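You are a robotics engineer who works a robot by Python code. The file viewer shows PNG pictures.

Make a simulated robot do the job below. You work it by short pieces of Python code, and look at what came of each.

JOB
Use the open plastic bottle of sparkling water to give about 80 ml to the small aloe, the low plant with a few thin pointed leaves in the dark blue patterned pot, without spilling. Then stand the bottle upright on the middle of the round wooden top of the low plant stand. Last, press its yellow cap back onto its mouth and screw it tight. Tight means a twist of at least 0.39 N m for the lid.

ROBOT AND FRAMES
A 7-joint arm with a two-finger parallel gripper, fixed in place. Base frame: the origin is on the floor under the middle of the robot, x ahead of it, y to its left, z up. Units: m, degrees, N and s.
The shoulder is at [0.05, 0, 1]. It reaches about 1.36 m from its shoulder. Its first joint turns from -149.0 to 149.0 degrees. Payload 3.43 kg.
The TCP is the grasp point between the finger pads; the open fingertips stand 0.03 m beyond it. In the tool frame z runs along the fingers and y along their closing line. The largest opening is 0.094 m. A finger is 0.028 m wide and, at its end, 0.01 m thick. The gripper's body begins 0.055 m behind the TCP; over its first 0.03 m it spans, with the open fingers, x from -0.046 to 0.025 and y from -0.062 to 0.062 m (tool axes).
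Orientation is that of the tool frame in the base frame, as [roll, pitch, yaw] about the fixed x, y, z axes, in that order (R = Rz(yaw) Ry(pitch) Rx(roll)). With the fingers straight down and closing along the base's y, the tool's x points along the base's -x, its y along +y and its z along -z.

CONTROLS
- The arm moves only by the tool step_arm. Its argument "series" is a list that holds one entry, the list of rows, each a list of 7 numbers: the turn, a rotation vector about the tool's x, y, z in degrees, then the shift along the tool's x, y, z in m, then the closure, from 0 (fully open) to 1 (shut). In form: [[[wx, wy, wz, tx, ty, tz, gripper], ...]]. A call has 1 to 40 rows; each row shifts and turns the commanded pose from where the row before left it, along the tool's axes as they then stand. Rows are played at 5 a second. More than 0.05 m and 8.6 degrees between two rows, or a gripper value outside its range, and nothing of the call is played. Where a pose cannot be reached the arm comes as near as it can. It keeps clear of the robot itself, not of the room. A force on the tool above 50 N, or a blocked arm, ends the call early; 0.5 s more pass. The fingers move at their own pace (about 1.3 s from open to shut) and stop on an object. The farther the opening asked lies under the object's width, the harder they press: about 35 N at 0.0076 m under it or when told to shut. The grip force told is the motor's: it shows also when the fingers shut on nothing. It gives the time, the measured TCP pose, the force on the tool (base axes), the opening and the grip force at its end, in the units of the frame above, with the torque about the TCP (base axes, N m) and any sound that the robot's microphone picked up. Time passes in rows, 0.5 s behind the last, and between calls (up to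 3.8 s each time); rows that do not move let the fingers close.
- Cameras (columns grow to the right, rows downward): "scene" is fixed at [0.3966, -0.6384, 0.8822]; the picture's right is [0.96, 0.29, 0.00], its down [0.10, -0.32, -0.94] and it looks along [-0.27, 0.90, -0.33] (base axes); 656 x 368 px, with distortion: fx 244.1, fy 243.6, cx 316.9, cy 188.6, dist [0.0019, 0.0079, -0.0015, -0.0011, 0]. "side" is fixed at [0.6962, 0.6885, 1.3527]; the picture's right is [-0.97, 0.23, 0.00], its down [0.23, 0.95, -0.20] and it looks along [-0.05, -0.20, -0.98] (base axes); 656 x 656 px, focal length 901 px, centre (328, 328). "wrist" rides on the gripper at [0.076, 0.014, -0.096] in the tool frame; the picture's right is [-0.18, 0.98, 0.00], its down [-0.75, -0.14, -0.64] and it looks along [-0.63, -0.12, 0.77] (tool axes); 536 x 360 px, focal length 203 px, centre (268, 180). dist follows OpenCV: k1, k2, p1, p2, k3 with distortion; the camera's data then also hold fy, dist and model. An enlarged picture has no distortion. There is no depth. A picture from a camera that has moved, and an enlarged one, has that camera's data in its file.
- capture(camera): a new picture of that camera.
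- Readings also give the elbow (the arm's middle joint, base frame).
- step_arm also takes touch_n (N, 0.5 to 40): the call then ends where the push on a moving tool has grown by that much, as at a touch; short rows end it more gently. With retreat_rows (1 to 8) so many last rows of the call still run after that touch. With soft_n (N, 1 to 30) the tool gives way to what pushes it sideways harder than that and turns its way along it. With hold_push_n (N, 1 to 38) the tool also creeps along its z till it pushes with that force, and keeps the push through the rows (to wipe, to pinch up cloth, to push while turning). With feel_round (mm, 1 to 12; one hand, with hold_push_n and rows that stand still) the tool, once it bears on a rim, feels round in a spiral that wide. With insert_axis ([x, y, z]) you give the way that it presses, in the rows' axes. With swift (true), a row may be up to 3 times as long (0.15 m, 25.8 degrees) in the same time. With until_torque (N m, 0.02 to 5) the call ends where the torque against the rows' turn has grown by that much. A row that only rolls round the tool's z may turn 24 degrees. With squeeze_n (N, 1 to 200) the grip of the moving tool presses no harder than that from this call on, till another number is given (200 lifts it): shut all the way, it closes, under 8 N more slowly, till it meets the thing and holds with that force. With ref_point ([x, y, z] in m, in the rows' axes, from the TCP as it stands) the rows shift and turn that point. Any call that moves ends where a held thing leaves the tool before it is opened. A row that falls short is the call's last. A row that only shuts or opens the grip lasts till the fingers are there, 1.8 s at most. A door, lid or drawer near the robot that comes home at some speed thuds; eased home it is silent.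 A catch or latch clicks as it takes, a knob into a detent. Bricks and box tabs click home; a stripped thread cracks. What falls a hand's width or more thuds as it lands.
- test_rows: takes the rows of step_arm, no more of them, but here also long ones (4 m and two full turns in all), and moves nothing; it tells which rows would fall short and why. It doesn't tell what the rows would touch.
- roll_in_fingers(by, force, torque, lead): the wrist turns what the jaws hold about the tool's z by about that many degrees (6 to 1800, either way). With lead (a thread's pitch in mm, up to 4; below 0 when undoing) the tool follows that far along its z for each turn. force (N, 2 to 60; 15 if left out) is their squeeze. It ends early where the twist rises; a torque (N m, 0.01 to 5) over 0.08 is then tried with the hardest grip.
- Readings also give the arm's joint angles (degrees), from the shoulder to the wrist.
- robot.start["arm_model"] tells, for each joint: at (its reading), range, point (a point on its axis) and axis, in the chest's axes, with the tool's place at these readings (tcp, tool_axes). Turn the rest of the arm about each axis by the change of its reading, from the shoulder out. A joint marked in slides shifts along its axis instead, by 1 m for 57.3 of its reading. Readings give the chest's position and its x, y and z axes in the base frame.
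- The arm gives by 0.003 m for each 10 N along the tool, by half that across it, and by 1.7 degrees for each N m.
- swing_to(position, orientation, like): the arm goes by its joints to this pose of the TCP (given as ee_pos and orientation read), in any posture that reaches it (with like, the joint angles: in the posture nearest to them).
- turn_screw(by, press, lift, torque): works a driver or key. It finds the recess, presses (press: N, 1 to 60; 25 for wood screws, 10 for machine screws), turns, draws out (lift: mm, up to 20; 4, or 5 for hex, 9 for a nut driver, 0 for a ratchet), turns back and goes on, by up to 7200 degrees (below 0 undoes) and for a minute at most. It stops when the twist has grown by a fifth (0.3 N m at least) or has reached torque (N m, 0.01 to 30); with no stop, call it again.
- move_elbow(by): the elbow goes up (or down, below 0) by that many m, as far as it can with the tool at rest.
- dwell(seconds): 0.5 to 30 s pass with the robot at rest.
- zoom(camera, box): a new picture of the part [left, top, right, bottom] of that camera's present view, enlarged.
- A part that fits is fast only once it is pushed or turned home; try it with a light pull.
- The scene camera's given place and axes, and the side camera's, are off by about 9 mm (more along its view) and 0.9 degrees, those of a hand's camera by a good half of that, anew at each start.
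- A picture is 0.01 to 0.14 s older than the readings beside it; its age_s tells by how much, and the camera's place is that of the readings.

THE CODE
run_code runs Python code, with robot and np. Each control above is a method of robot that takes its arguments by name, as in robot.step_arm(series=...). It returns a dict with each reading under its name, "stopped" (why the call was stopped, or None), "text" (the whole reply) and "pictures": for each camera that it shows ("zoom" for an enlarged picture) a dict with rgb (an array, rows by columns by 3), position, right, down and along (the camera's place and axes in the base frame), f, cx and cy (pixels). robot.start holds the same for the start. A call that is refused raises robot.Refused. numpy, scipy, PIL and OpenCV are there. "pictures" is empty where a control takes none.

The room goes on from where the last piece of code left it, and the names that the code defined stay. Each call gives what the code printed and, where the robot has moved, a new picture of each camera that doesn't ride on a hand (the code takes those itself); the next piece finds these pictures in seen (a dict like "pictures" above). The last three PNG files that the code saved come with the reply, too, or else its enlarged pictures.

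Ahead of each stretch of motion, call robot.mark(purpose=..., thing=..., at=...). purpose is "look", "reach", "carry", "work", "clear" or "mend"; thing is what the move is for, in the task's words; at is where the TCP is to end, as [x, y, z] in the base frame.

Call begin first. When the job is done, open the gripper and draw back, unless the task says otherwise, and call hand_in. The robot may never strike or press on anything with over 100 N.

Request:
begin()

```text
The code runs in /workdir/runs/start0.
time_s: 0.0
ee_pos: [0.1656, 0.7488, 0.6571]
orientation: [179.9, 0.0, 179.9]
force: [0.1, 0.6, 0.4]
ft_torque: [0.0, 0.0, 0.0]
opening: 0.0941
grip_force: 0.1
joint angles: [-81.2, 79.3, 7.8, 7.8, 0.0, -79.2, 81.3]
elbow: [0.1511, 0.6541, 0.8754]
chest position: [0.0003, 0.0004, 0.9989]
chest axes: [[1.0, 0.0, 0.0], [0.0, 1.0, 0.0], [0.0, 0.0, 1.0]]
at 0 s; pictures: scene, side
```

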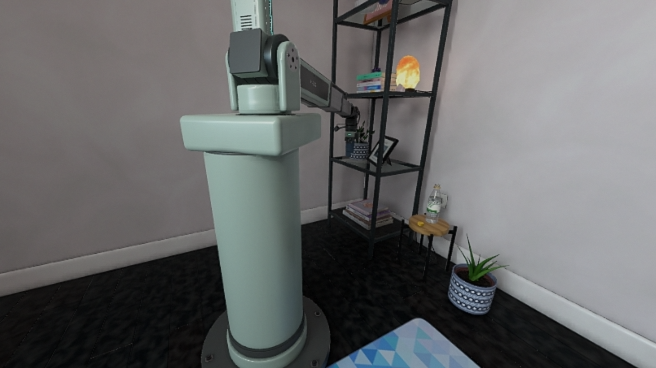

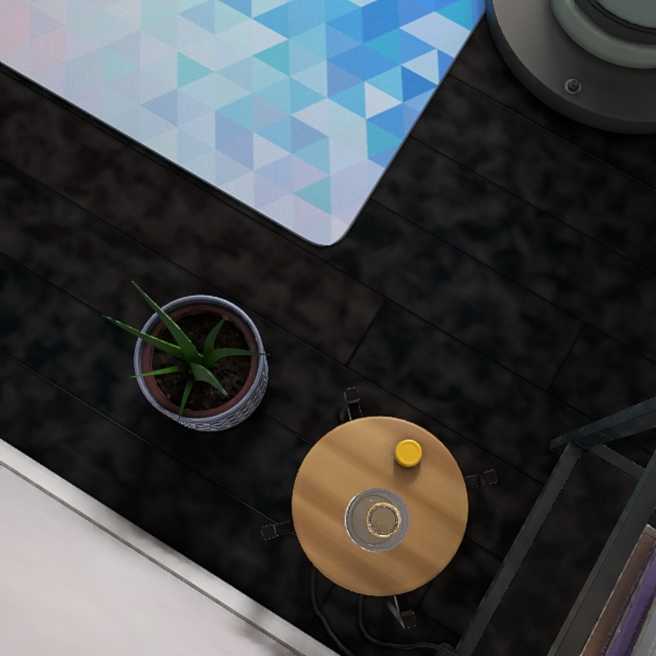

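```python
import json
print({k:(v if k!='pictures' else list(v.keys())) for k,v in robot.start.items()})
for c,p in robot.start['pictures'].items():
    print(c,{k:v for k,v in p.items() if k!='rgb'})
z1=robot.zoom(camera='scene',box=[390,170,520,320])
z2=robot.zoom(camera='side',box=[250,380,510,640])
z3=robot.zoom(camera='side',box=[90,260,290,460])
print(z1['text'])
```

```text
{'stopped': None, 'text': 'time_s: 0.0\nee_pos: [0.1656, 0.7488, 0.6571]\norientation: [179.9, 0.0, 179.9]\nforce: [0.1, 0.6, 0.4]\nft_torque: [0.0, 0.0, 0.0]\nopening: 0.0941\ngrip_force: 0.1\njoint angles: [-81.2, 79.3, 7.8, 7.8, 0.0, -79.2, 81.3]\nelbow: [0.1511, 0.6541, 0.8754]\nchest position: [0.0003, 0.0004, 0.9989]\nchest axes: [[1.0, 0.0, 0.0], [0.0, 1.0, 0.0], [0.0, 0.0, 1.0]]', 'time_s': 0.0, 'ee_pos': [0.1656, 0.7488, 0.6571], 'orientation': [179.9, 0.0, 179.9], 'force': [0.1, 0.6, 0.4], 'ft_torque': [0.0, 0.0, 0.0], 'opening': 0.0941, 'grip_force': 0.1, 'joint angles': [-81.2, 79.3, 7.8, 7.8, 0.0, -79.2, 81.3], 'elbow': [0.1511, 0.6541, 0.8754], 'chest position': [0.0003, 0.0004, 0.9989], 'chest axes': [[1.0, 0.0, 0.0], [0.0, 1.0, 0.0], [0.0, 0.0, 1.0]], 'pictures': ['scene', 'wrist', 'side'], 'arm_model': {'at': [-81.22, 79.31, 7.77, 7.77, -0.01, -79.24, 81.27], 'range': [[-147.0, 147.0], [38.0, 138.0], [0.0, 19.0], [0.0, 19.0], [-164.0, 164.0], [-115.0, 115.0], [-172.0, 172.0]], 'point': [[0.05, 0.0, -0.13], [0.05, 0.0, 0.0], [0.1273, 0.5007, -0.0956], [0.1507, 0.6518, -0.1245], [0.1507, 0.6518, -0.1245], [0.1657, 0.7489, -0.143], [0.1657, 0.749, -0.208]], 'axis': [[0.0, 0.0, -1.0], [0.9883, -0.1526, 0.0], [0.15, 0.9711, -0.1855], [0.15, 0.9711, -0.1855], [0.15, 0.9711, -0.1855], [0.9883, -0.1526, 0.0001], [0.0003, 0.0013, -1.0]], 'slides': [False, False, True, True, False, False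, False], 'tcp': [0.1657, 0.7491, -0.343], 'tool_axes': [[-1.0, 0.0008, -0.0003], [0.0008, 1.0, 0.0013], [0.0003, 0.0013, -1.0]]}}
scene {'position': array([ 0.3966, -0.6384,  0.8822]), 'right': array([0.9573, 0.2892, 0.    ]), 'down': array([ 0.0957, -0.3168, -0.9436]), 'along': array([-0.2729,  0.9033, -0.331 ]), 'f': 244.1, 'cx': 316.9, 'cy': 188.6, 'fy': 243.6, 'dist': array([ 0.0019,  0.0079, -0.0015, -0.0011,  0.    ]), 'model': 'radial', 'age_s': 0.116}
wrist {'position': array([0.0884, 0.7639, 0.752 ]), 'right': array([0.1848, 0.9828, 0.0014]), 'down': array([ 0.7536, -0.1427,  0.6417]), 'along': array([ 0.6308, -0.1175, -0.767 ]), 'f': 203.0, 'cx': 268.0, 'cy': 180.0, 'age_s': 0.022}
side {'position': array([0.6962, 0.6885, 1.3527]), 'right': array([-0.9732,  0.23  ,  0.    ]), 'down': array([ 0.2252,  0.9529, -0.2031]), 'along': array([-0.0467, -0.1976, -0.9792]), 'f': 901.2, 'cx': 328.0, 'cy': 328.0, 'age_s': 0.064}
2.48 times; it has an f, cx and cy of its own
at 0 s; pictures: 002_zoom.png, 003_zoom.png, 004_zoom.png
```

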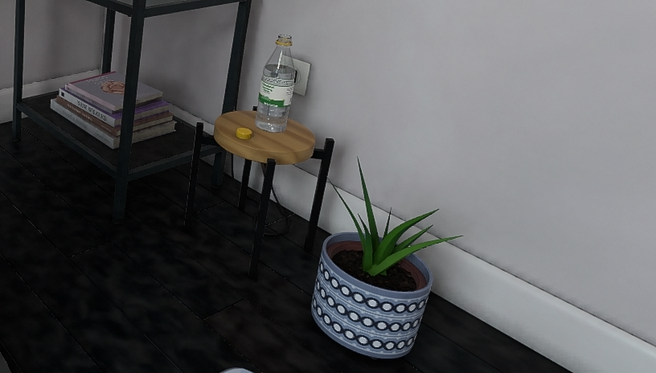

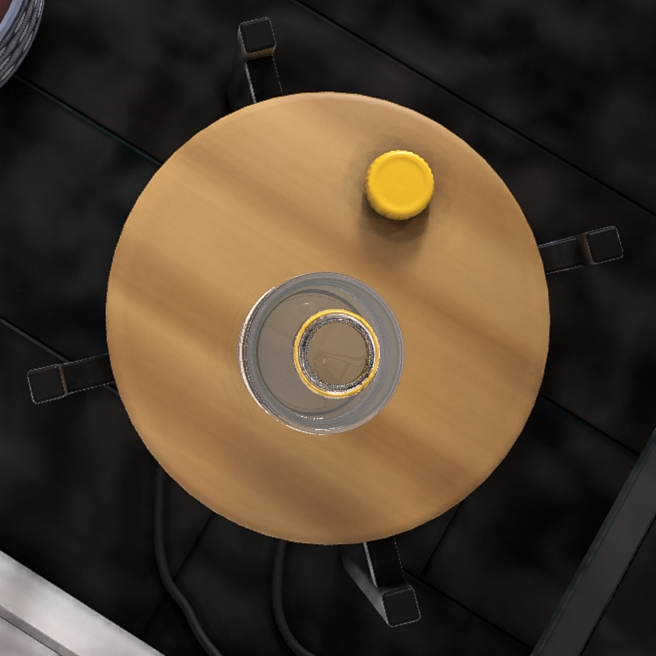

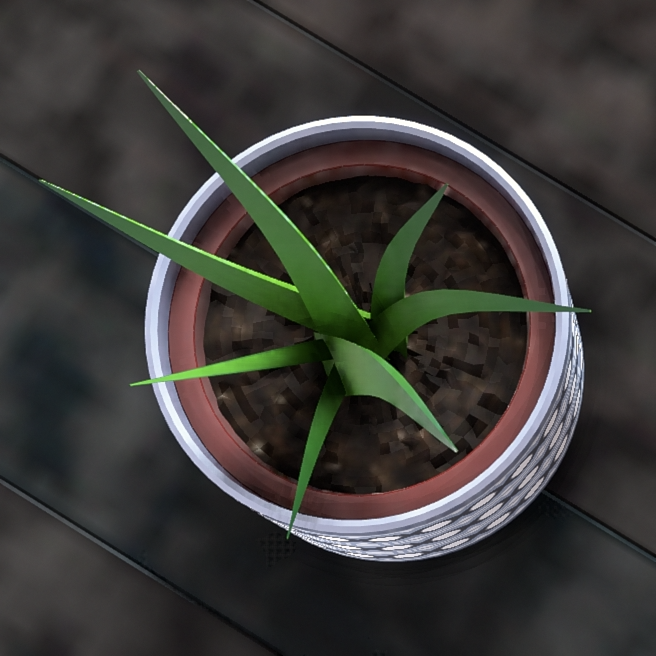

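```python
from PIL import Image
w0=robot.capture(camera='wrist')
Image.fromarray(w0['pictures']['wrist']['rgb']).resize((1072,720),Image.LANCZOS).save('w0.png')
z4=robot.zoom(camera='scene',box=[405,178,465,242])
Image.fromarray(z4['pictures']['zoom']['rgb']).save('z4.png')
z5=robot.zoom(camera='scene',box=[300,60,480,200])
Image.fromarray(z5['pictures']['zoom']['rgb']).save('z5.png')
for z in (z1,z2,z3,z4,z5): print({k:v for k,v in z['pictures']['zoom'].items() if k!='rgb'},z['pictures']['zoom']['rgb'].shape)
```

```text
{'position': array([ 0.3966, -0.6384,  0.8822]), 'right': array([0.9573, 0.2892, 0.    ]), 'down': array([ 0.0957, -0.3168, -0.9436]), 'along': array([-0.2729,  0.9033, -0.331 ]), 'f': 605.0, 'cx': -13.8, 'cy': 46.0, 'age_s': 0.116} (373, 656, 3)
{'position': array([0.6962, 0.6885, 1.3527]), 'right': array([-0.9732,  0.23  ,  0.    ]), 'down': array([ 0.2252,  0.9529, -0.2031]), 'along': array([-0.0467, -0.1976, -0.9792]), 'f': 2273.7, 'cx': 196.8, 'cy': -131.2, 'age_s': 0.064} (656, 656, 3)
{'position': array([0.6962, 0.6885, 1.3527]), 'right': array([-0.9732,  0.23  ,  0.    ]), 'down': array([ 0.2252,  0.9529, -0.2031]), 'along': array([-0.0467, -0.1976, -0.9792]), 'f': 2955.8, 'cx': 780.6, 'cy': 223.0, 'age_s': 0.064} (656, 656, 3)
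{'position': array([ 0.3966, -0.6384,  0.8822]), 'right': array([0.9573, 0.2892, 0.    ]), 'down': array([ 0.0957, -0.3168, -0.9436]), 'along': array([-0.2729,  0.9033, -0.331 ]), 'f': 1417.4, 'cx': -358.2, 'cy': 61.3, 'age_s': 0.116} (373, 656, 3)
{'position': array([ 0.3966, -0.6384,  0.8822]), 'right': array([0.9573, 0.2892, 0.    ]), 'down': array([ 0.0957, -0.3168, -0.9436]), 'along': array([-0.2729,  0.9033, -0.331 ]), 'f': 650.6, 'cx': 133.0, 'cy': 342.1, 'age_s': 0.116} (373, 656, 3)
at 0 s; pictures: w0.png, z4.png, z5.png
```

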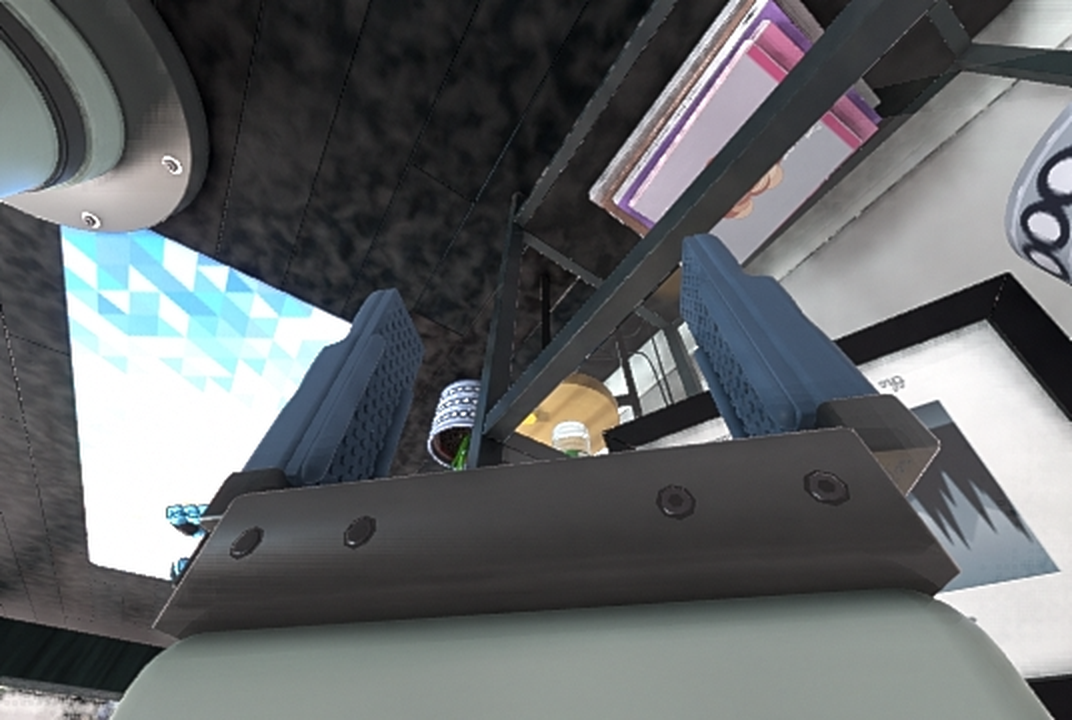

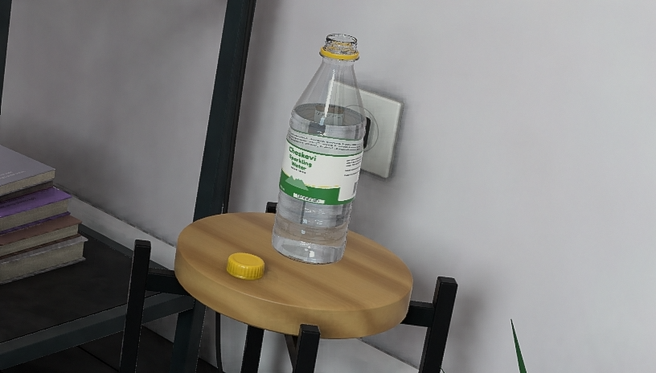

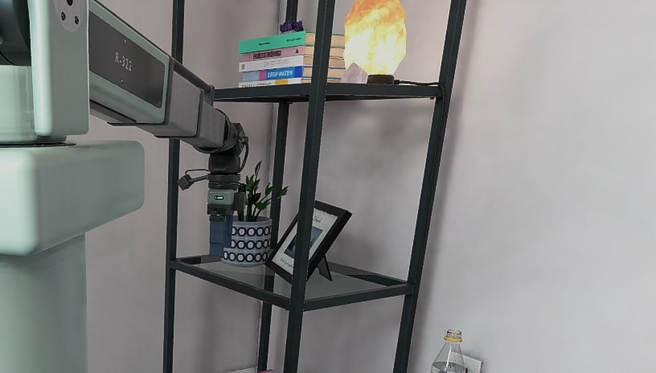

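```python
from scipy.spatial.transform import Rotation as Rot
np.set_printoptions(precision=4,suppress=True)
def P(z): 
    return z['pictures']['zoom'] if 'zoom' in z['pictures'] else list(z['pictures'].values())[0]
def ray(p,u,v):
    d=p['along']+p['right']*(u-p['cx'])/p['f']+p['down']*(v-p['cy'])/p.get('fy',p['f'])
    return np.array(p['position']),d/np.linalg.norm(d)
def proj(p,X):
    d=np.array(X)-p['position']
    return np.array([p['cx']+p['f']*(d@p['right'])/(d@p['along']),p['cy']+p.get('fy',p['f'])*(d@p['down'])/(d@p['along'])])
def tri(*rs):
    A=np.zeros((3,3));b=np.zeros(3)
    for o,d in rs:
        M=np.eye(3)-np.outer(d,d);A+=M;b+=M@o
    X=np.linalg.solve(A,b)
    return X,[round(float(np.linalg.norm(np.cross(X-o,d))),4) for o,d in rs]
def onz(r,z):
    o,d=r;return o+d*(z-o[2])/d[2]
Z1,Z2,Z3,Z4,Z5=[P(z) for z in (z1,z2,z3,z4,z5)]
print('mouth',tri(ray(Z4,341,39),ray(Z2,337,353)))
print('cap top',tri(ray(Z4,245,260),ray(Z2,400,182)))
print('bottle base',tri(ray(Z4,309,247),ray(Z2,312,353)))
print('stand',tri(ray(Z4,294,260),ray(Z2,328,318)))
print('legs',tri(ray(Z4,141,242),ray(Z2,603,243)),tri(ray(Z4,309,328),ray(Z2,256,33)),tri(ray(Z4,447,280),ray(Z2,46,384)),tri(ray(Z4,271,204),ray(Z2,402,607)))
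print('pot',tri(ray(Z1,378,264),ray(Z3,358,324)))
print('leaf tips')
for a,b in [((463,236),(40,181)),((439,209),(139,70)),((358,157),(457,451)),((331,182),(591,311))]:
    print(tri(ray(Z1,*a),ray(Z3,*b)))
z6=robot.zoom(camera='scene',box=[440,228,515,320]);Z6=P(z6)
z7=robot.zoom(camera='scene',box=[420,180,452,226]);Z7=P(z7)
z8=robot.zoom(camera='side',box=[330,430,440,560]);Z8=P(z8)
```

```text
mouth (array([0.6477, 0.7048, 0.4783]), [0.0017, 0.0017])
cap top (array([0.5879, 0.6395, 0.2795]), [0.0011, 0.0011])
bottle base (array([0.649 , 0.7057, 0.2704]), [0.0038, 0.0038])
stand (array([0.6365, 0.6921, 0.2612]), [0.0028, 0.0028])
legs (array([0.5002, 0.6886, 0.2619]), [0.0016, 0.0016]) (array([0.6349, 0.5539, 0.2633]), [0.0001, 0.0001]) (array([0.7696, 0.6918, 0.2599]), [0.0, 0.0]) (array([0.6327, 0.8272, 0.2579]), [0.0009, 0.0009])
pot (array([0.8197, 0.4447, 0.1379]), [0.0001, 0.0001])
leaf tips
(array([0.9099, 0.3886, 0.2581]), [0.0038, 0.0038])
(array([0.8576, 0.3705, 0.3116]), [0.003, 0.003])
(array([0.7774, 0.5314, 0.3057]), [0.0, 0.0])
(array([0.7244, 0.4854, 0.2702]), [0.0037, 0.0037])
at 0 s; pictures: 008_zoom.png, 009_zoom.png, 010_zoom.png
```

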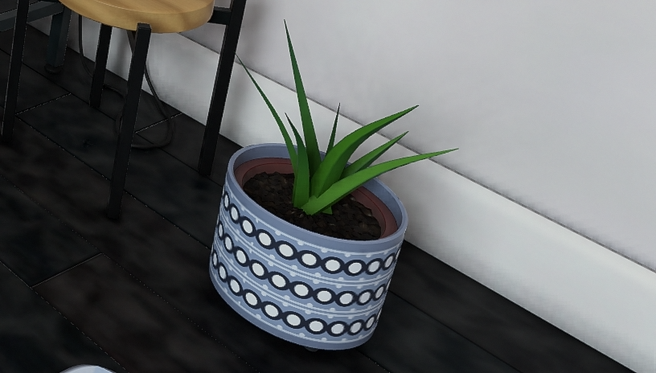

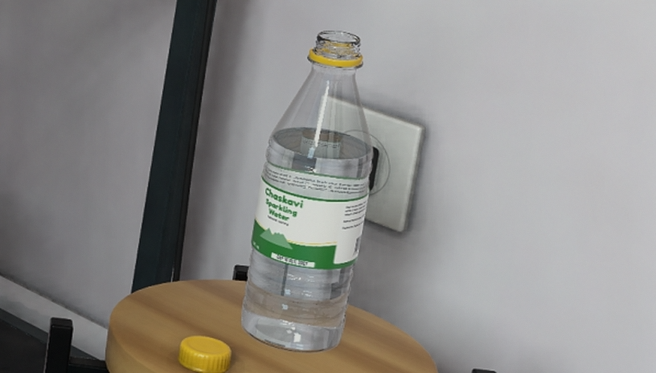

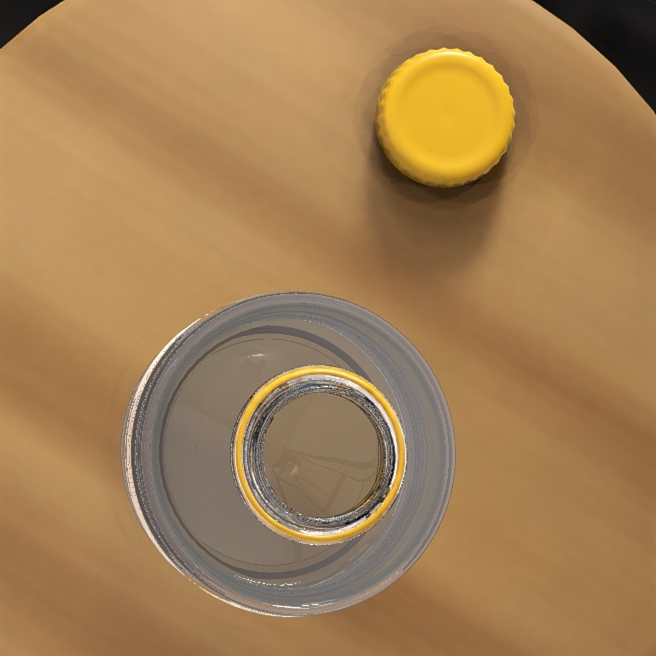

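```python
SIDE=robot.start['pictures']['side'];SCENE=robot.start['pictures']['scene'];WR=w0['pictures']['wrist']
print('post foot side',onz(ray(SIDE,555,447),0))
print('post foot scene',onz(ray(Z1,118,222),0), 'rear right',onz(ray(Z1,218,186),0),'front left',onz(ray(Z1,16,146),0))
print('post foot wrist',onz(ray(WR,257,98),0))
print('shelf corner',tri(ray(Z5,297,304),ray(WR,245,212)))
print('wall', onz(ray(SIDE,0,436),0),onz(ray(SIDE,335,655),0))
print('wall scene', onz(ray(Z1,430,283),0),onz(ray(Z1,570,372),0))
for z in (0.0,0.15,0.16,0.17):
    print(z,[onz(ray(Z3,*q),z)[:2] for q in [(146,324),(570,324),(358,116),(358,532)]])
print('pot rim scene',[onz(ray(Z6,*q),0.16) for q in [(228,165),(408,222)]])
def save(name,p,box=None,s=1):
    im=Image.fromarray(p['rgb'])
    if box: im=im.crop(box)
    im=im.resize((int(im.width*s),int(im.height*s)),Image.LANCZOS);im.save(name)
save('a.png',Z7,(200,10,420,373),3)
z9=robot.zoom(camera='scene',box=[325,90,385,175]);save('b.png',P(z9),None,2)
z10=robot.zoom(camera='side',box=[430,340,656,656]);save('c.png',P(z10))
print({k:v for k,v in Z7.items() if k!='rgb'})
```

```text
post foot side [0.3438 0.6699 0.    ]
post foot scene [0.3434 0.6352 0.    ] rear right [0.5829 0.8724 0.    ] front left [0.0163 0.929  0.    ]
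post foot wrist [0.3202 0.681  0.    ]
shelf corner (array([0.3467, 0.6753, 0.5173]), [0.0011, 0.0011])
wall [1.1471 0.4632 0.    ] [0.7315 0.8811 0.    ]
wall scene [0.9844 0.6098 0.    ] [1.1348 0.4248 0.    ]
0.0 [array([0.9293, 0.3944]), array([0.7378, 0.4396]), array([0.8135, 0.3197]), array([0.853 , 0.5116])]
0.15 [array([0.9035, 0.427 ]), array([0.7332, 0.4672]), array([0.8005, 0.3606]), array([0.8356, 0.5312])]
0.16 [array([0.9017, 0.4292]), array([0.7329, 0.4691]), array([0.7996, 0.3633]), array([0.8345, 0.5325])]
0.17 [array([0.9   , 0.4313]), array([0.7326, 0.4709]), array([0.7988, 0.366 ]), array([0.8333, 0.5338])]
pot rim scene [array([0.7242, 0.4416, 0.16  ]), array([0.8853, 0.3928, 0.16  ])]
{'position': array([ 0.3966, -0.6384,  0.8822]), 'right': array([0.9573, 0.2892, 0.    ]), 'down': array([ 0.0957, -0.3168, -0.9436]), 'along': array([-0.2729,  0.9033, -0.331 ]), 'f': 1974.8, 'cx': -636.6, 'cy': 69.0, 'age_s': 0.116}
at 0 s; pictures: a.png, b.png, c.png
```

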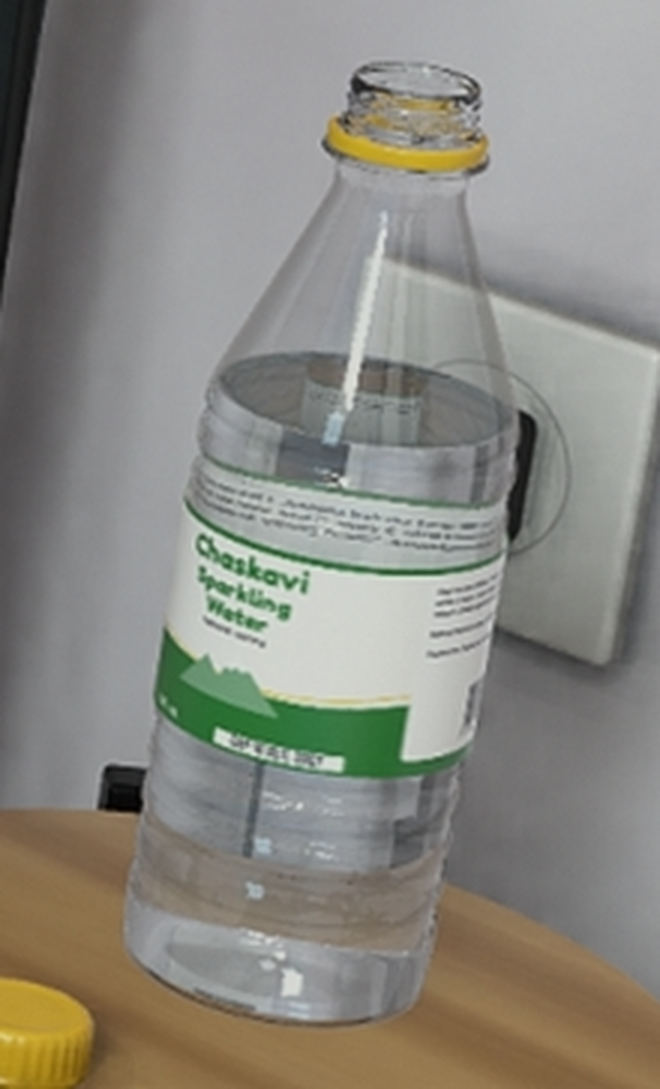

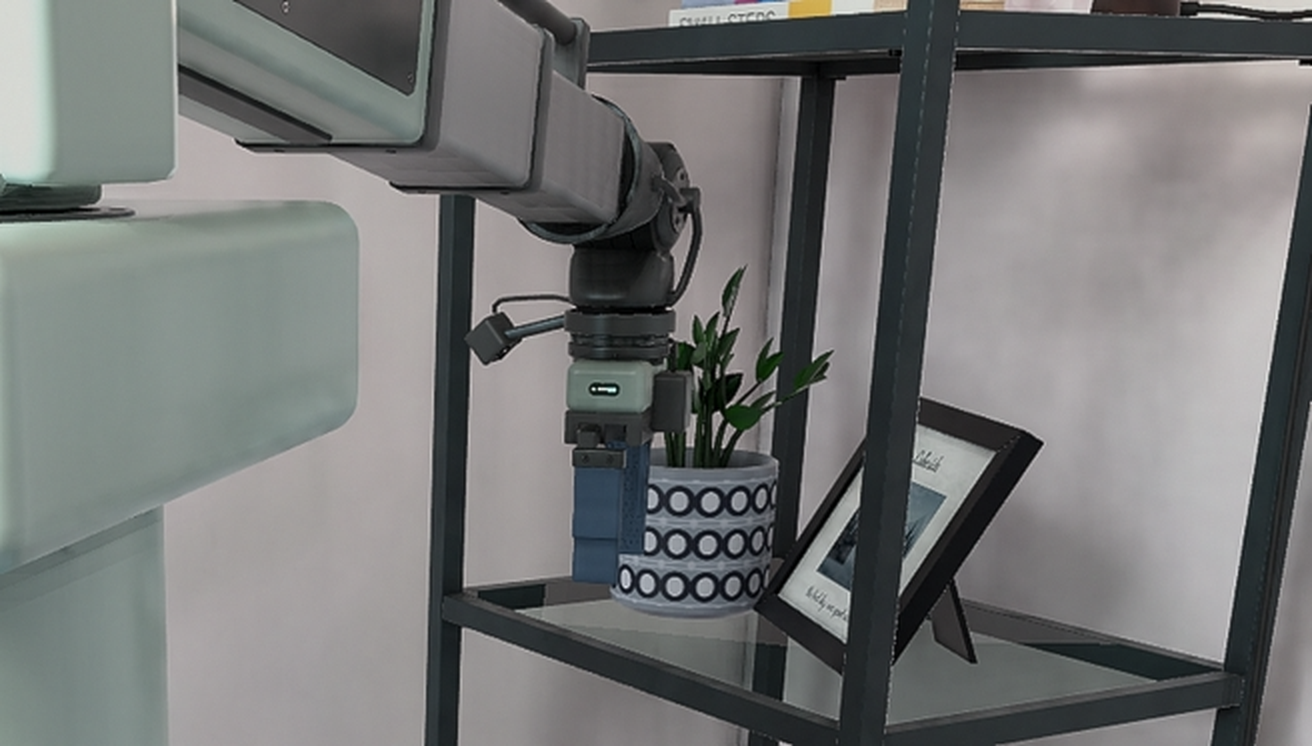

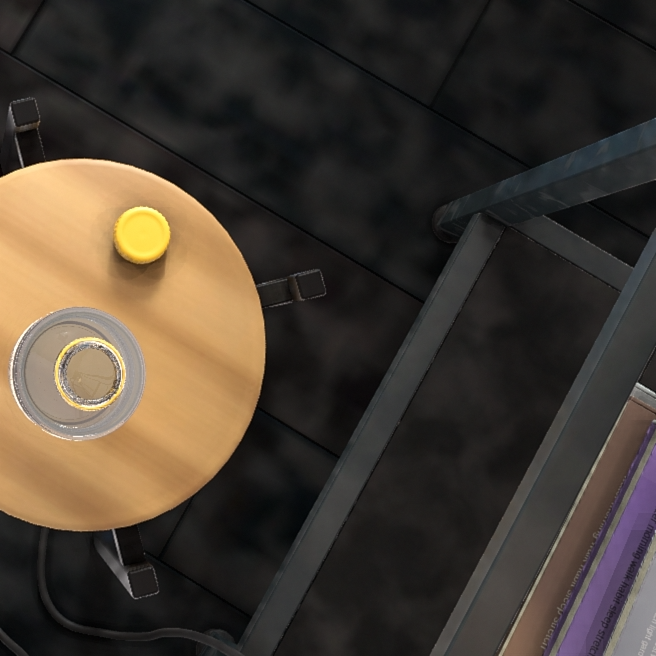

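```python
def rz(p,u,v,axis):
    o,d=ray(p,u,v)
    a=np.array(axis[:2]);dd=d[:2]
    t=(a-o[:2])@dd/(dd@dd);X=o+t*d
    s=np.cross(np.r_[dd/np.linalg.norm(dd),0],np.r_[X[:2]-a,0])[2]
    return round(float(s),4),round(float(X[2]),4)
def A(u,v): return (200+u/3,10+v/3)
ax=(0.6477,0.7048)
L=[(351,74),(348,100),(328,125),(323,145),(337,170),(333,185),(280,275),(222,360),(207,392),(198,440),(186,500),(155,700),(140,820),(124,920),(127,955)]
Rr=[(481,88),(482,115),(488,145),(489,160),(468,182),(466,200),(487,290),(512,385),(520,420),(516,470),(505,560),(472,745),(448,870),(432,965),(424,995)]
for l,r in zip(L,Rr): print(rz(Z7,*A(*l),ax),rz(Z7,*A(*r),ax))
print('water centre',rz(Z7,*A(362,400),ax),'mouth',rz(Z7,*A(416,80),ax))
# circle fits in side view
def circ(pts):
    pts=np.array(pts,float);M=np.c_[2*pts,np.ones(len(pts))];s=np.linalg.lstsq(M,(pts**2).sum(1),rcond=None)[0]
    return s[:2],np.sqrt(s[2]+s[0]**2+s[1]**2)
print('stand',circ([onz(ray(Z2,*q),0.265)[:2] for q in [(106,318),(550,318),(328,92),(328,545)]]))
print('body',circ([onz(ray(Z8,*q),0.40)[:2] for q in [(124,455),(456,455),(295,292),(295,617)]]))
print('ring',circ([onz(ray(Z8,*q),0.462)[:2] for q in [(234,455),(406,455),(320,366),(320,543)]]))
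print('mouth in',circ([onz(ray(Z8,*q),0.478)[:2] for q in [(263,455),(381,455),(322,391),(322,519)]]))
print('cap',circ([onz(ray(Z8,*q),0.279)[:2] for q in [(378,117),(515,117),(446,48),(446,186)]]))
z11=robot.zoom(camera='scene',box=[411,214,431,230]);save('a.png',P(z11),None,1.5)
z12=robot.zoom(camera='scene',box=[428,181,448,197]);save('b.png',P(z12),None,1.5)
z13=robot.zoom(camera='side',box=[358,495,408,545]);save('c.png',P(z13),None,1)
```

```text
(0.0105, 0.4786) (-0.0149, 0.4793)
(0.0102, 0.4727) (-0.016, 0.4734)
(0.0133, 0.4665) (-0.0181, 0.4669)
(0.0136, 0.4619) (-0.0188, 0.4636)
(0.01, 0.4567) (-0.0155, 0.4581)
(0.0103, 0.4532) (-0.0158, 0.454)
(0.0177, 0.431) (-0.0228, 0.4345)
(0.0264, 0.4096) (-0.0308, 0.414)
(0.0284, 0.4016) (-0.0336, 0.4064)
(0.0286, 0.3901) (-0.0345, 0.3949)
(0.0291, 0.3756) (-0.0356, 0.3738)
(0.0287, 0.3268) (-0.0357, 0.3295)
(0.0278, 0.2971) (-0.0355, 0.2988)
(0.0278, 0.2718) (-0.0358, 0.2753)
(0.026, 0.2633) (-0.0353, 0.2677)
water centre (-0.0024, 0.4051) mouth (-0.0022, 0.4792)
stand (array([0.6335, 0.6909]), np.float64(0.1042652375645507))
body (array([0.6476, 0.7051]), np.float64(0.03330642618878504))
ring (array([0.6452, 0.7055]), np.float64(0.016528367638177197))
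mouth in (array([0.6458, 0.7054]), np.float64(0.011442170687189442))
cap (array([0.5871, 0.6408]), np.float64(0.016055345339268185))
at 0 s; pictures: a.png, b.png, c.png
```

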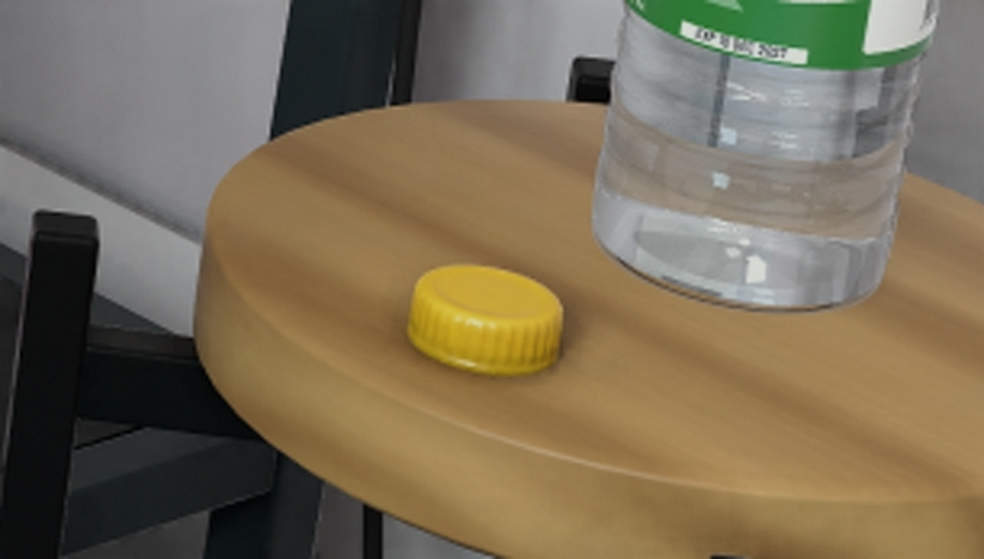

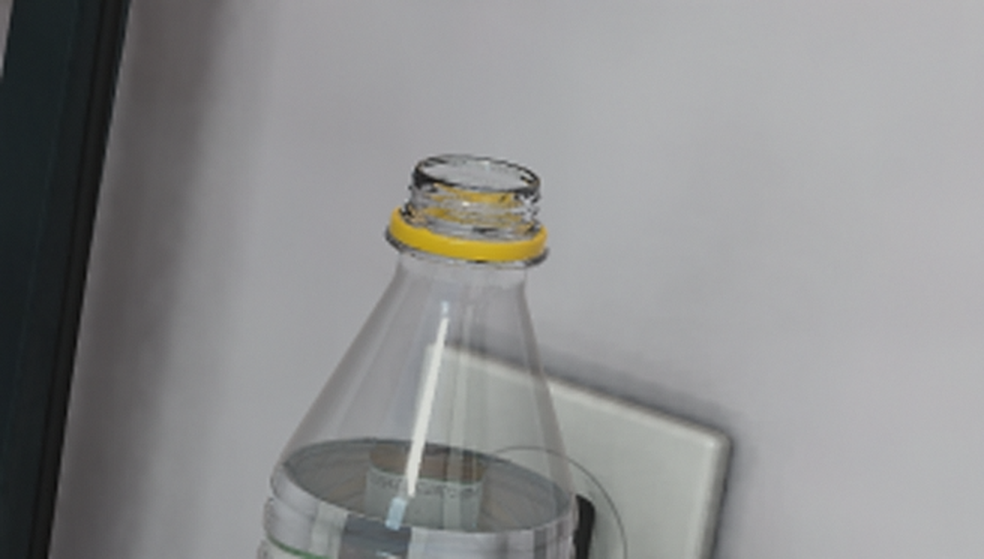

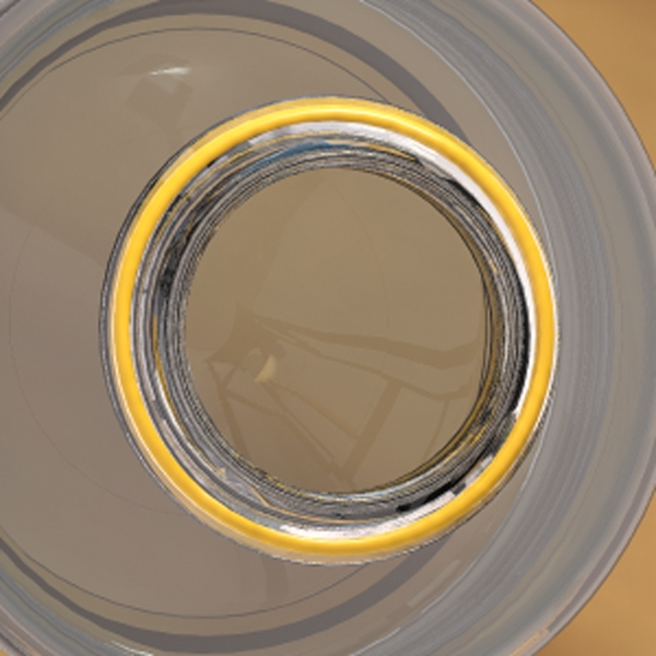

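```python
from scipy.interpolate import CubicSpline, PchipInterpolator
from scipy.optimize import least_squares, brentq
AM=robot.start['arm_model'];CH=np.array([0,0,1.0])
def fk(q):
    R=np.eye(3);t=np.zeros(3)
    for i in range(7):
        a=np.array(AM['axis'][i]);a=a/np.linalg.norm(a);pt=np.array(AM['point'][i]);d=q[i]-AM['at'][i]
        if AM['slides'][i]: Ri=np.eye(3);ti=a*d/57.3
        else: Ri=Rot.from_rotvec(a*np.radians(d)).as_matrix();ti=pt-Ri@pt
        t=R@ti+t;R=R@Ri
    return R@np.array(AM['tcp'])+t+CH, R@np.array(AM['tool_axes']).T
def ik(p,R,q0):
    def f(x):
        q=np.r_[x[0],x[1],x[2],x[2],x[3:]];pp,RR=fk(q)
        return np.r_[(pp-p)*5,Rot.from_matrix(RR.T@R).as_rotvec()]
    s=least_squares(f,np.r_[q0[:3],q0[4:]]);x=s.x
    return np.r_[x[0],x[1],x[2],x[2],x[3:]]
def ori(az,pd):
    a,p=np.radians(az),np.radians(pd)
    z=np.array([np.cos(a)*np.cos(p),np.sin(a)*np.cos(p),-np.sin(p)]);x=np.array([np.cos(a)*np.sin(p),np.sin(a)*np.sin(p),np.cos(p)])
    return np.c_[x,np.cross(z,x),z]
def pose(r): return np.array(r['ee_pos']),Rot.from_euler('xyz',r['orientation'],degrees=True).as_matrix()
def mkrows(cur,poses,g):
    p,R=cur;rows=[]
    gs=g if hasattr(g,'__len__') else [g]*len(poses)
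    for (p2,R2),gg in zip(poses,gs):
        w=np.degrees(Rot.from_matrix(R.T@R2).as_rotvec());t=R.T@(p2-p)
        rows.append([float(v) for v in (*w,*t,gg)]);p,R=p2,R2
    return rows
def stat(rows):
    a=np.array(rows);return len(rows),np.linalg.norm(a[:,:3],axis=1).max(),np.linalg.norm(a[:,3:6],axis=1).max()
def ease(n,k=1.0):
    u=np.arange(1,n+1)/n;return k*(u*u*(3-2*u))+(1-k)*u
def show(r): print({k:r.get(k) for k in ('stopped','time_s','ee_pos','orientation','force','ft_torque','opening','grip_force','joint angles')})
# pour model
prof=np.array([(0.002,0.026),(0.008,0.0315),(0.125,0.0318),(0.139,0.0306),(0.147,0.0283),(0.168,0.020),(0.189,0.0125),(0.194,0.0112),(0.214,0.0112)])
def vol_tilt(th,prof=prof,head=0.0):
    z=np.linspace(prof[0,0],prof[-1,0],2000);r=np.interp(z,prof[:,0],prof[:,1]);t=np.radians(th)
    # water where z cos t - x sin t <= H cos t - rl sin t + head
    x0=(z*np.cos(t)-(prof[-1,0]*np.cos(t)-prof[-1,1]*np.sin(t)+head))/np.sin(t)
    c=np.clip(x0/r,-1,1);Aa=r*r*(np.arccos(c)-c*np.sqrt(1-c*c));return Aa.sum()*(z[1]-z[0])*1e6
def vol_level(h,prof=prof):
    z=np.linspace(prof[0,0],h,1000);r=np.interp(z,prof[:,0],prof[:,1]);return (np.pi*r*r).sum()*(z[1]-z[0])*1e6
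print('V0',vol_level(0.140),'full',vol_level(0.214))
for th in range(55,92,3): print(th,round(vol_tilt(th)),round(vol_tilt(th,head=0.003)))
for a,b in [((287,114),(446,185)),((339,103),(289,538)),((408,131),(131,384)),((285,19),(457,451)),((238,58),(591,311)),((418,105),(139,70)),((457,149),(40,181))]:
    print(tri(ray(Z6,*a),ray(Z3,*b)))
cur=pose(robot.start)
W=np.array([[*cur[0],180,90],[0.19,0.60,0.645,165,88],[0.33,0.46,0.56,115,68],[0.50,0.45,0.45,80,33],[0.585,0.535,0.385,70,12]])
cs=CubicSpline([0,0.24,0.52,0.8,1],W,bc_type='natural')
path=[(w[:3],ori(w[3],w[4])) for w in cs(ease(30,0.7))]
q=np.array(AM['at'])
for p,R in path:
    q=ik(p,R,q);cam=p+R@np.array([0.09,0.014,-0.1]);wr=p-0.2*R[:,2]
    print(p,q.round(0),[round(float(np.linalg.norm(v[:2]-[0.345,0.675])),3) for v in (p,cam,wr)],[round(float(0.721-(v[0]+v[1])*0.7071),3) for v in (p,cam)])
rows=mkrows(cur,path,0);print(stat(rows));print(robot.test_rows(series=[rows])['text'])
```

```text
V0 429.90917905687166 full 515.4005097521693
55 508 511
58 507 510
61 503 508
64 497 505
67 488 498
70 475 487
73 456 471
76 427 448
79 382 410
82 320 352
85 250 284
88 180 213
91 114 144
(array([0.7639, 0.4221, 0.249 ]), [0.0007, 0.0007])
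(array([0.8538, 0.5352, 0.2067]), [0.0018, 0.0018])
(array([0.8981, 0.4658, 0.2249]), [0.0025, 0.0025])
(array([0.7769, 0.5318, 0.3078]), [0.0004, 0.0004])
(array([0.7225, 0.4865, 0.2735]), [0.0018, 0.0018])
(array([0.8576, 0.3707, 0.3123]), [0.0029, 0.0029])
(array([0.9098, 0.3888, 0.2589]), [0.0038, 0.0038])
[0.1658 0.7411 0.6572] [-81.  79.   8.   8.  -0. -79.  82.] [0.191, 0.281, 0.191] [0.08, 0.133]
[0.166  0.7307 0.6572] [-81.  79.   7.   7.  -0. -79.  82.] [0.187, 0.278, 0.188] [0.087, 0.14]
[0.1664 0.7177 0.6572] [-81.  79.   7.   7.  -0. -79.  82.] [0.184, 0.275, 0.184] [0.096, 0.148]
[0.1672 0.7024 0.6571] [-81.  79.   6.   6.  -0. -79.  83.] [0.18, 0.271, 0.18] [0.106, 0.157]
[0.1686 0.685  0.6566] [-80.  78.   6.   6.  -0. -78.  84.] [0.177, 0.267, 0.177] [0.117, 0.166]
[0.171  0.6658 0.6555] [-80.  78.   6.   6.   0. -78.  85.] [0.174, 0.263, 0.174] [0.129, 0.176]
[0.1749 0.6449 0.6535] [-79.  77.   5.   5.   0. -77.  87.] [0.173, 0.257, 0.171] [0.141, 0.184]
[0.1811 0.6226 0.6501] [-78.  77.   4.   4.   1. -77.  88.] [0.172, 0.249, 0.169] [0.153, 0.191]
[0.1903 0.5993 0.6448] [-76.  76.   4.   4.   2. -76.  91.] [0.172, 0.238, 0.167] [0.163, 0.194]
[0.2034 0.5752 0.6371] [-74.  75.   3.   3.   4. -74.  94.] [0.173, 0.222, 0.167] [0.171, 0.192]
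[0.2202 0.5509 0.6271] [-71.  73.   3.   3.   6. -72.  97.] [0.176, 0.203, 0.171] [0.176, 0.186]
[0.2406 0.5271 0.6148] [-67.  71.   2.   2.   9. -70. 100.] [0.181, 0.183, 0.183] [0.178, 0.177]
[0.264  0.5047 0.6006] [-63.  69.   2.   2.  12. -66. 102.] [0.189, 0.165, 0.205] [0.177, 0.165]
[0.2898 0.4843 0.5848] [-58.  67.   2.   2.  16. -62. 104.] [0.199, 0.157, 0.234] [0.174, 0.152]
[0.3174 0.4667 0.5678] [-54.  64.   2.   2.  21. -57. 104.] [0.21, 0.162, 0.268] [0.167, 0.139]
[0.3459 0.4527 0.5501] [-49.  62.   2.   2.  28. -53. 103.] [0.222, 0.18, 0.302] [0.156, 0.127]
[0.3746 0.4425 0.5322] [-45.  59.   2.   2.  35. -48. 100.] [0.234, 0.206, 0.335] [0.143, 0.117]
[0.4028 0.4363 0.5144] [-41.  56.   2.   2.  44. -44.  94.] [0.246, 0.233, 0.362] [0.128, 0.108]
[0.4298 0.4341 0.4971] [-38.  54.   3.   3.  55. -41.  88.] [0.255, 0.259, 0.384] [0.11, 0.099]
[0.4551 0.4357 0.4806] [-36.  52.   4.   4.  65. -39.  80.] [0.263, 0.28, 0.399] [0.091, 0.09]
[0.4781 0.4409 0.4652] [-35.  50.   4.   4.  76. -37.  72.] [0.269, 0.296, 0.407] [0.071, 0.081]
[0.4986 0.4493 0.451 ] [-34.  49.   5.   5.  87. -37.  65.] [0.273, 0.308, 0.41] [0.051, 0.071]
[0.5163 0.4602 0.4383] [-34.  48.   6.   6.  96. -37.  58.] [0.275, 0.314, 0.408] [0.03, 0.06]
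[0.5316 0.4728 0.4269] [-34.  47.   6.   6. 103. -38.  52.] [0.275, 0.317, 0.403] [0.011, 0.048]
[0.5448 0.4858 0.4168] [-35.  47.   7.   7. 110. -39.  48.] [0.275, 0.318, 0.397] [-0.008, 0.037]
[0.5562 0.4986 0.408 ] [-35.  46.   8.   8. 115. -40.  44.] [0.275, 0.318, 0.389] [-0.025, 0.026]
[0.5658 0.5103 0.4003] [-36.  46.   8.   8. 120. -41.  41.] [0.275, 0.317, 0.382] [-0.04, 0.016]
[0.5739 0.5205 0.3939] [-36.  46.   9.   9. 124. -42.  38.] [0.276, 0.316, 0.376] [-0.053, 0.007]
[0.5803 0.5288 0.3888] [-37.  46.   9.   9. 126. -42.  36.] [0.277, 0.315, 0.371] [-0.063, 0.0]
[0.585 0.535 0.385] [-37.  46.   9.   9. 128. -43.  35.] [0.278, 0.315, 0.367] [-0.071, -0.005]
(30, np.float64(9.643891040804185), np.float64(0.03682884868738167))
every row is in reach
at 0 s; pictures: scene, side
```

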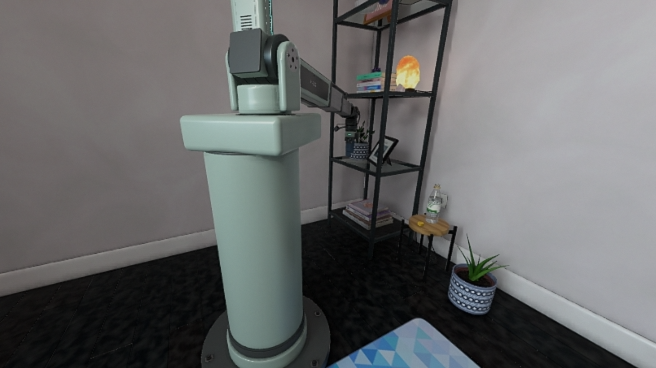

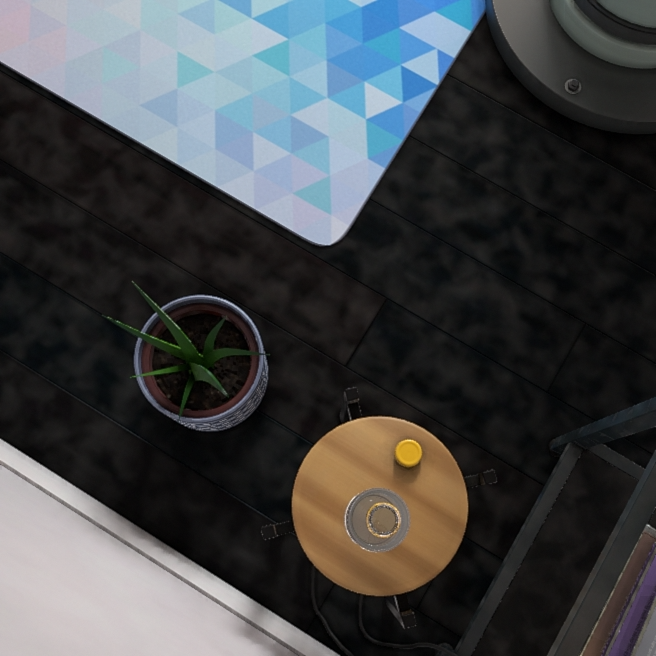

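```python
LOG=[]
def go(poses,g,**kw):
    global cur,last
    rows=mkrows(cur,poses,g);print('rows',stat(rows))
    r=robot.step_arm(series=[rows],**kw);last=r;LOG.append(r)
    cur=poses[-1]
    p,R=pose(r);show(r)
    print('err vs cmd',p-cur[0],np.degrees(Rot.from_matrix(R@cur[1].T).as_rotvec()))
    return r
path=[(w[:3],ori(w[3],w[4])) for w in cs(ease(35,0.7))]
robot.mark(purpose='reach',thing='open plastic bottle of sparkling water',at=[0.648,0.705,0.348])
r=go(path,0)
print(r['text']);print(list(r['pictures'].keys()))
w1=robot.capture(camera='wrist');W1=P(w1);save('a.png',W1,None,2)
s1=robot.capture(camera='side');S1=P(s1);pose1=pose(r)
```

```text
rows (35, np.float64(8.2824950531001), np.float64(0.031561840190162484))
{'stopped': None, 'time_s': 7.5, 'ee_pos': [0.5851, 0.5352, 0.3851], 'orientation': [-179.8, -78.2, 69.7], 'force': [-0.9, 0.1, -0.5], 'ft_torque': [0.04, -0.01, 0.0], 'opening': 0.0941, 'grip_force': 0.0, 'joint angles': [-36.9, 45.6, 9.2, 9.2, 128.6, -43.2, 34.8]}
err vs cmd [0.0001 0.0002 0.0001] [ 0.202  -0.0302 -0.1043]
time_s: 7.5
ee_pos: [0.5851, 0.5352, 0.3851]
orientation: [-179.8, -78.2, 69.7]
force: [-0.9, 0.1, -0.5]
ft_torque: [0.04, -0.01, 0.0]
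opening: 0.0941
grip_force: 0.0
joint angles: [-36.9, 45.6, 9.2, 9.2, 128.6, -43.2, 34.8]
elbow: [0.4611, 0.3089, 0.4941]
joints allow a turn about the tool's z of: [130.0, -200.0]
chest position: [0.0003, 0.0004, 0.9989]
chest axes: [[1.0, 0.0, 0.0], [0.0, 1.0, 0.0], [0.0, 0.0, 1.0]]
[]
at 8 s; pictures: scene, side, a.png
```

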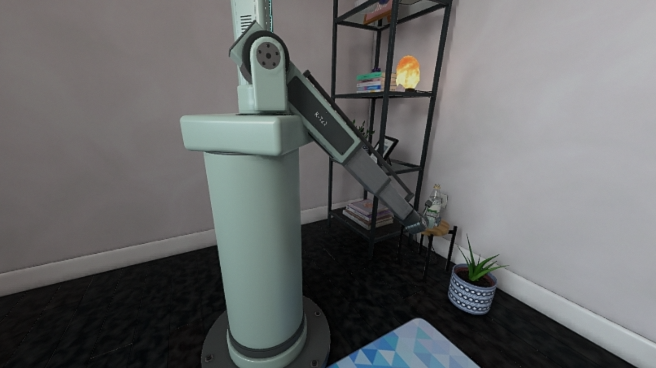

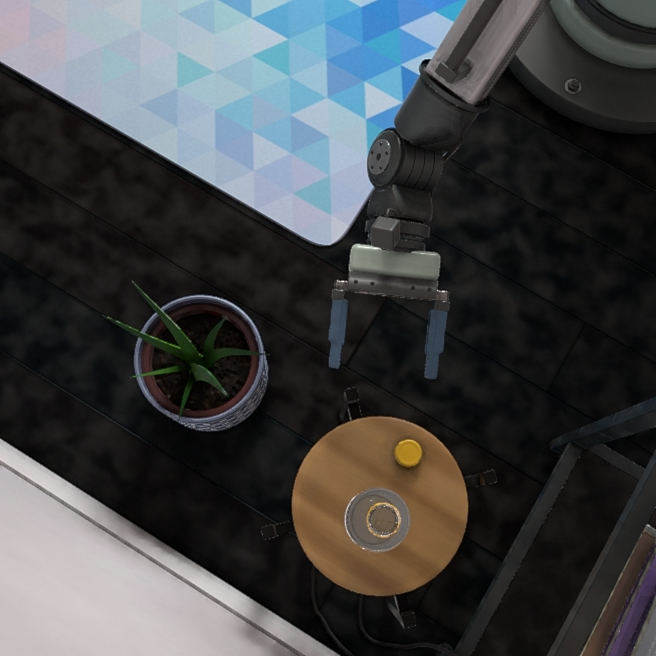

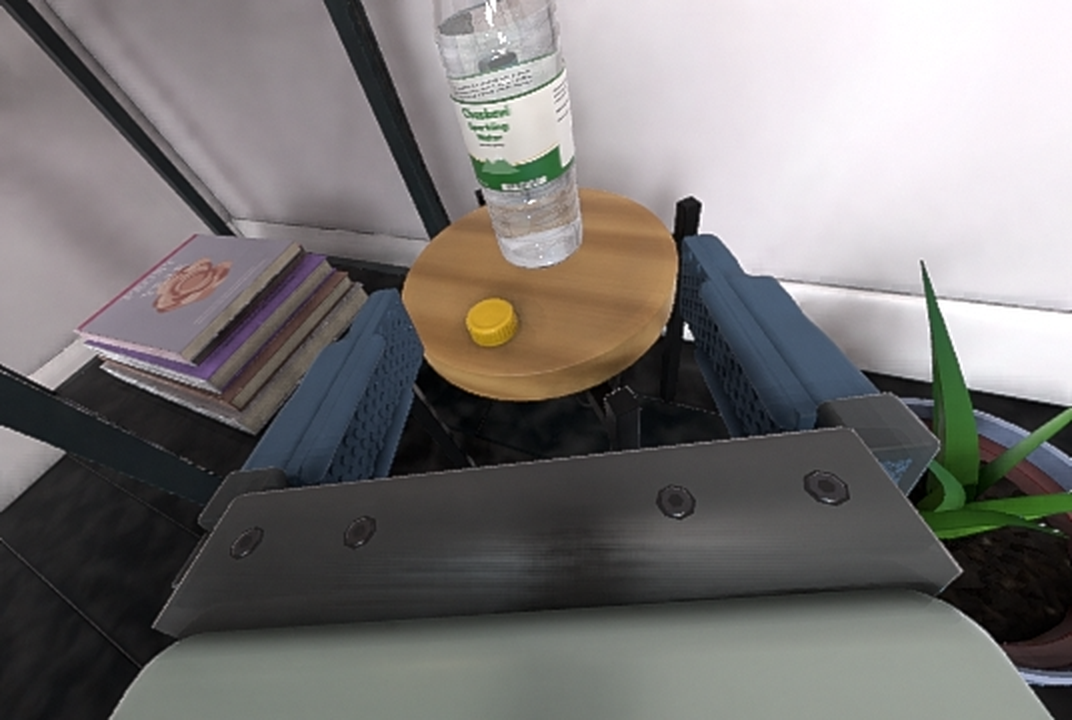

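```python
sa=P(robot.zoom(camera='side',box=[315,250,465,400]));save('a.png',sa,None,1.5)
wa=P(robot.zoom(camera='wrist',box=[170,80,390,220]));save('b.png',wa,None,2)
sc=P(robot.zoom(camera='scene',box=[398,195,452,245]));save('c.png',sc,None,2)
p,R=pose1
for s in (-1,1):
    for x in (0.014,-0.014):
        X=p+R@np.array([x,s*0.047,0.03]);print(s,x,proj(sa,X)*1.5,proj(wa,X)*2,proj(sc,X)*2)
print('cap',tri(ray(W1,490/2,316/2),ray(Z2,400,182)),tri(ray(W1,490/2,316/2),ray(Z2,400,182),ray(Z4,245,260)))
print('leg near',tri(ray(W1,622/2,399/2),ray(Z2,256,33)),'leg right',tri(ray(W1,688/2,202/2),ray(Z2,46,384)))
print('leaf',tri(ray(W1,922/2,261/2),ray(Z3,457,451)))
d0=robot.dwell(seconds=3);print(d0['text'])
```

```text
-1 0.014 [792.0691 882.1805] [146.9816 330.7261] [537.625  172.1523]
-1 -0.014 [776.3487 871.7772] [215.2813 480.3092] [521.6374 251.9962]
1 0.014 [221.6478 814.8996] [814.8727 217.0548] [838.5547 242.5003]
1 -0.014 [221.9601 806.4073] [809.1275 391.5629] [820.6196 325.6829]
cap (array([0.5853, 0.6416, 0.3073]), [0.0044, 0.0044]) (array([0.5861, 0.6441, 0.2886]), [0.0135, 0.0043, 0.0108])
leg near (array([0.6315, 0.5597, 0.2893]), [0.0056, 0.0056]) leg right (array([0.7642, 0.6944, 0.2867]), [0.0045, 0.0045])
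leaf (array([0.774 , 0.5379, 0.3285]), [0.0035, 0.0035])
time_s: 10.5
ee_pos: [0.5849, 0.5347, 0.385]
orientation: [-179.8, -78.1, 69.9]
force: [0.4, -0.8, -0.1]
mean force: [0.0, 0.04, 0.04]
ft_torque: [-0.02, 0.03, 0.01]
opening: 0.0941
grip_force: 0.0
joint angles: [-36.9, 45.5, 9.2, 9.2, 128.5, -43.2, 34.8]
elbow: [0.4606, 0.3095, 0.4945]
chest position: [0.0003, 0.0004, 0.9989]
chest axes: [[1.0, 0.0, 0.0], [0.0, 1.0, 0.0], [0.0, 0.0, 1.0]]
at 10 s; pictures: scene, side, a.png, b.png, c.png
```

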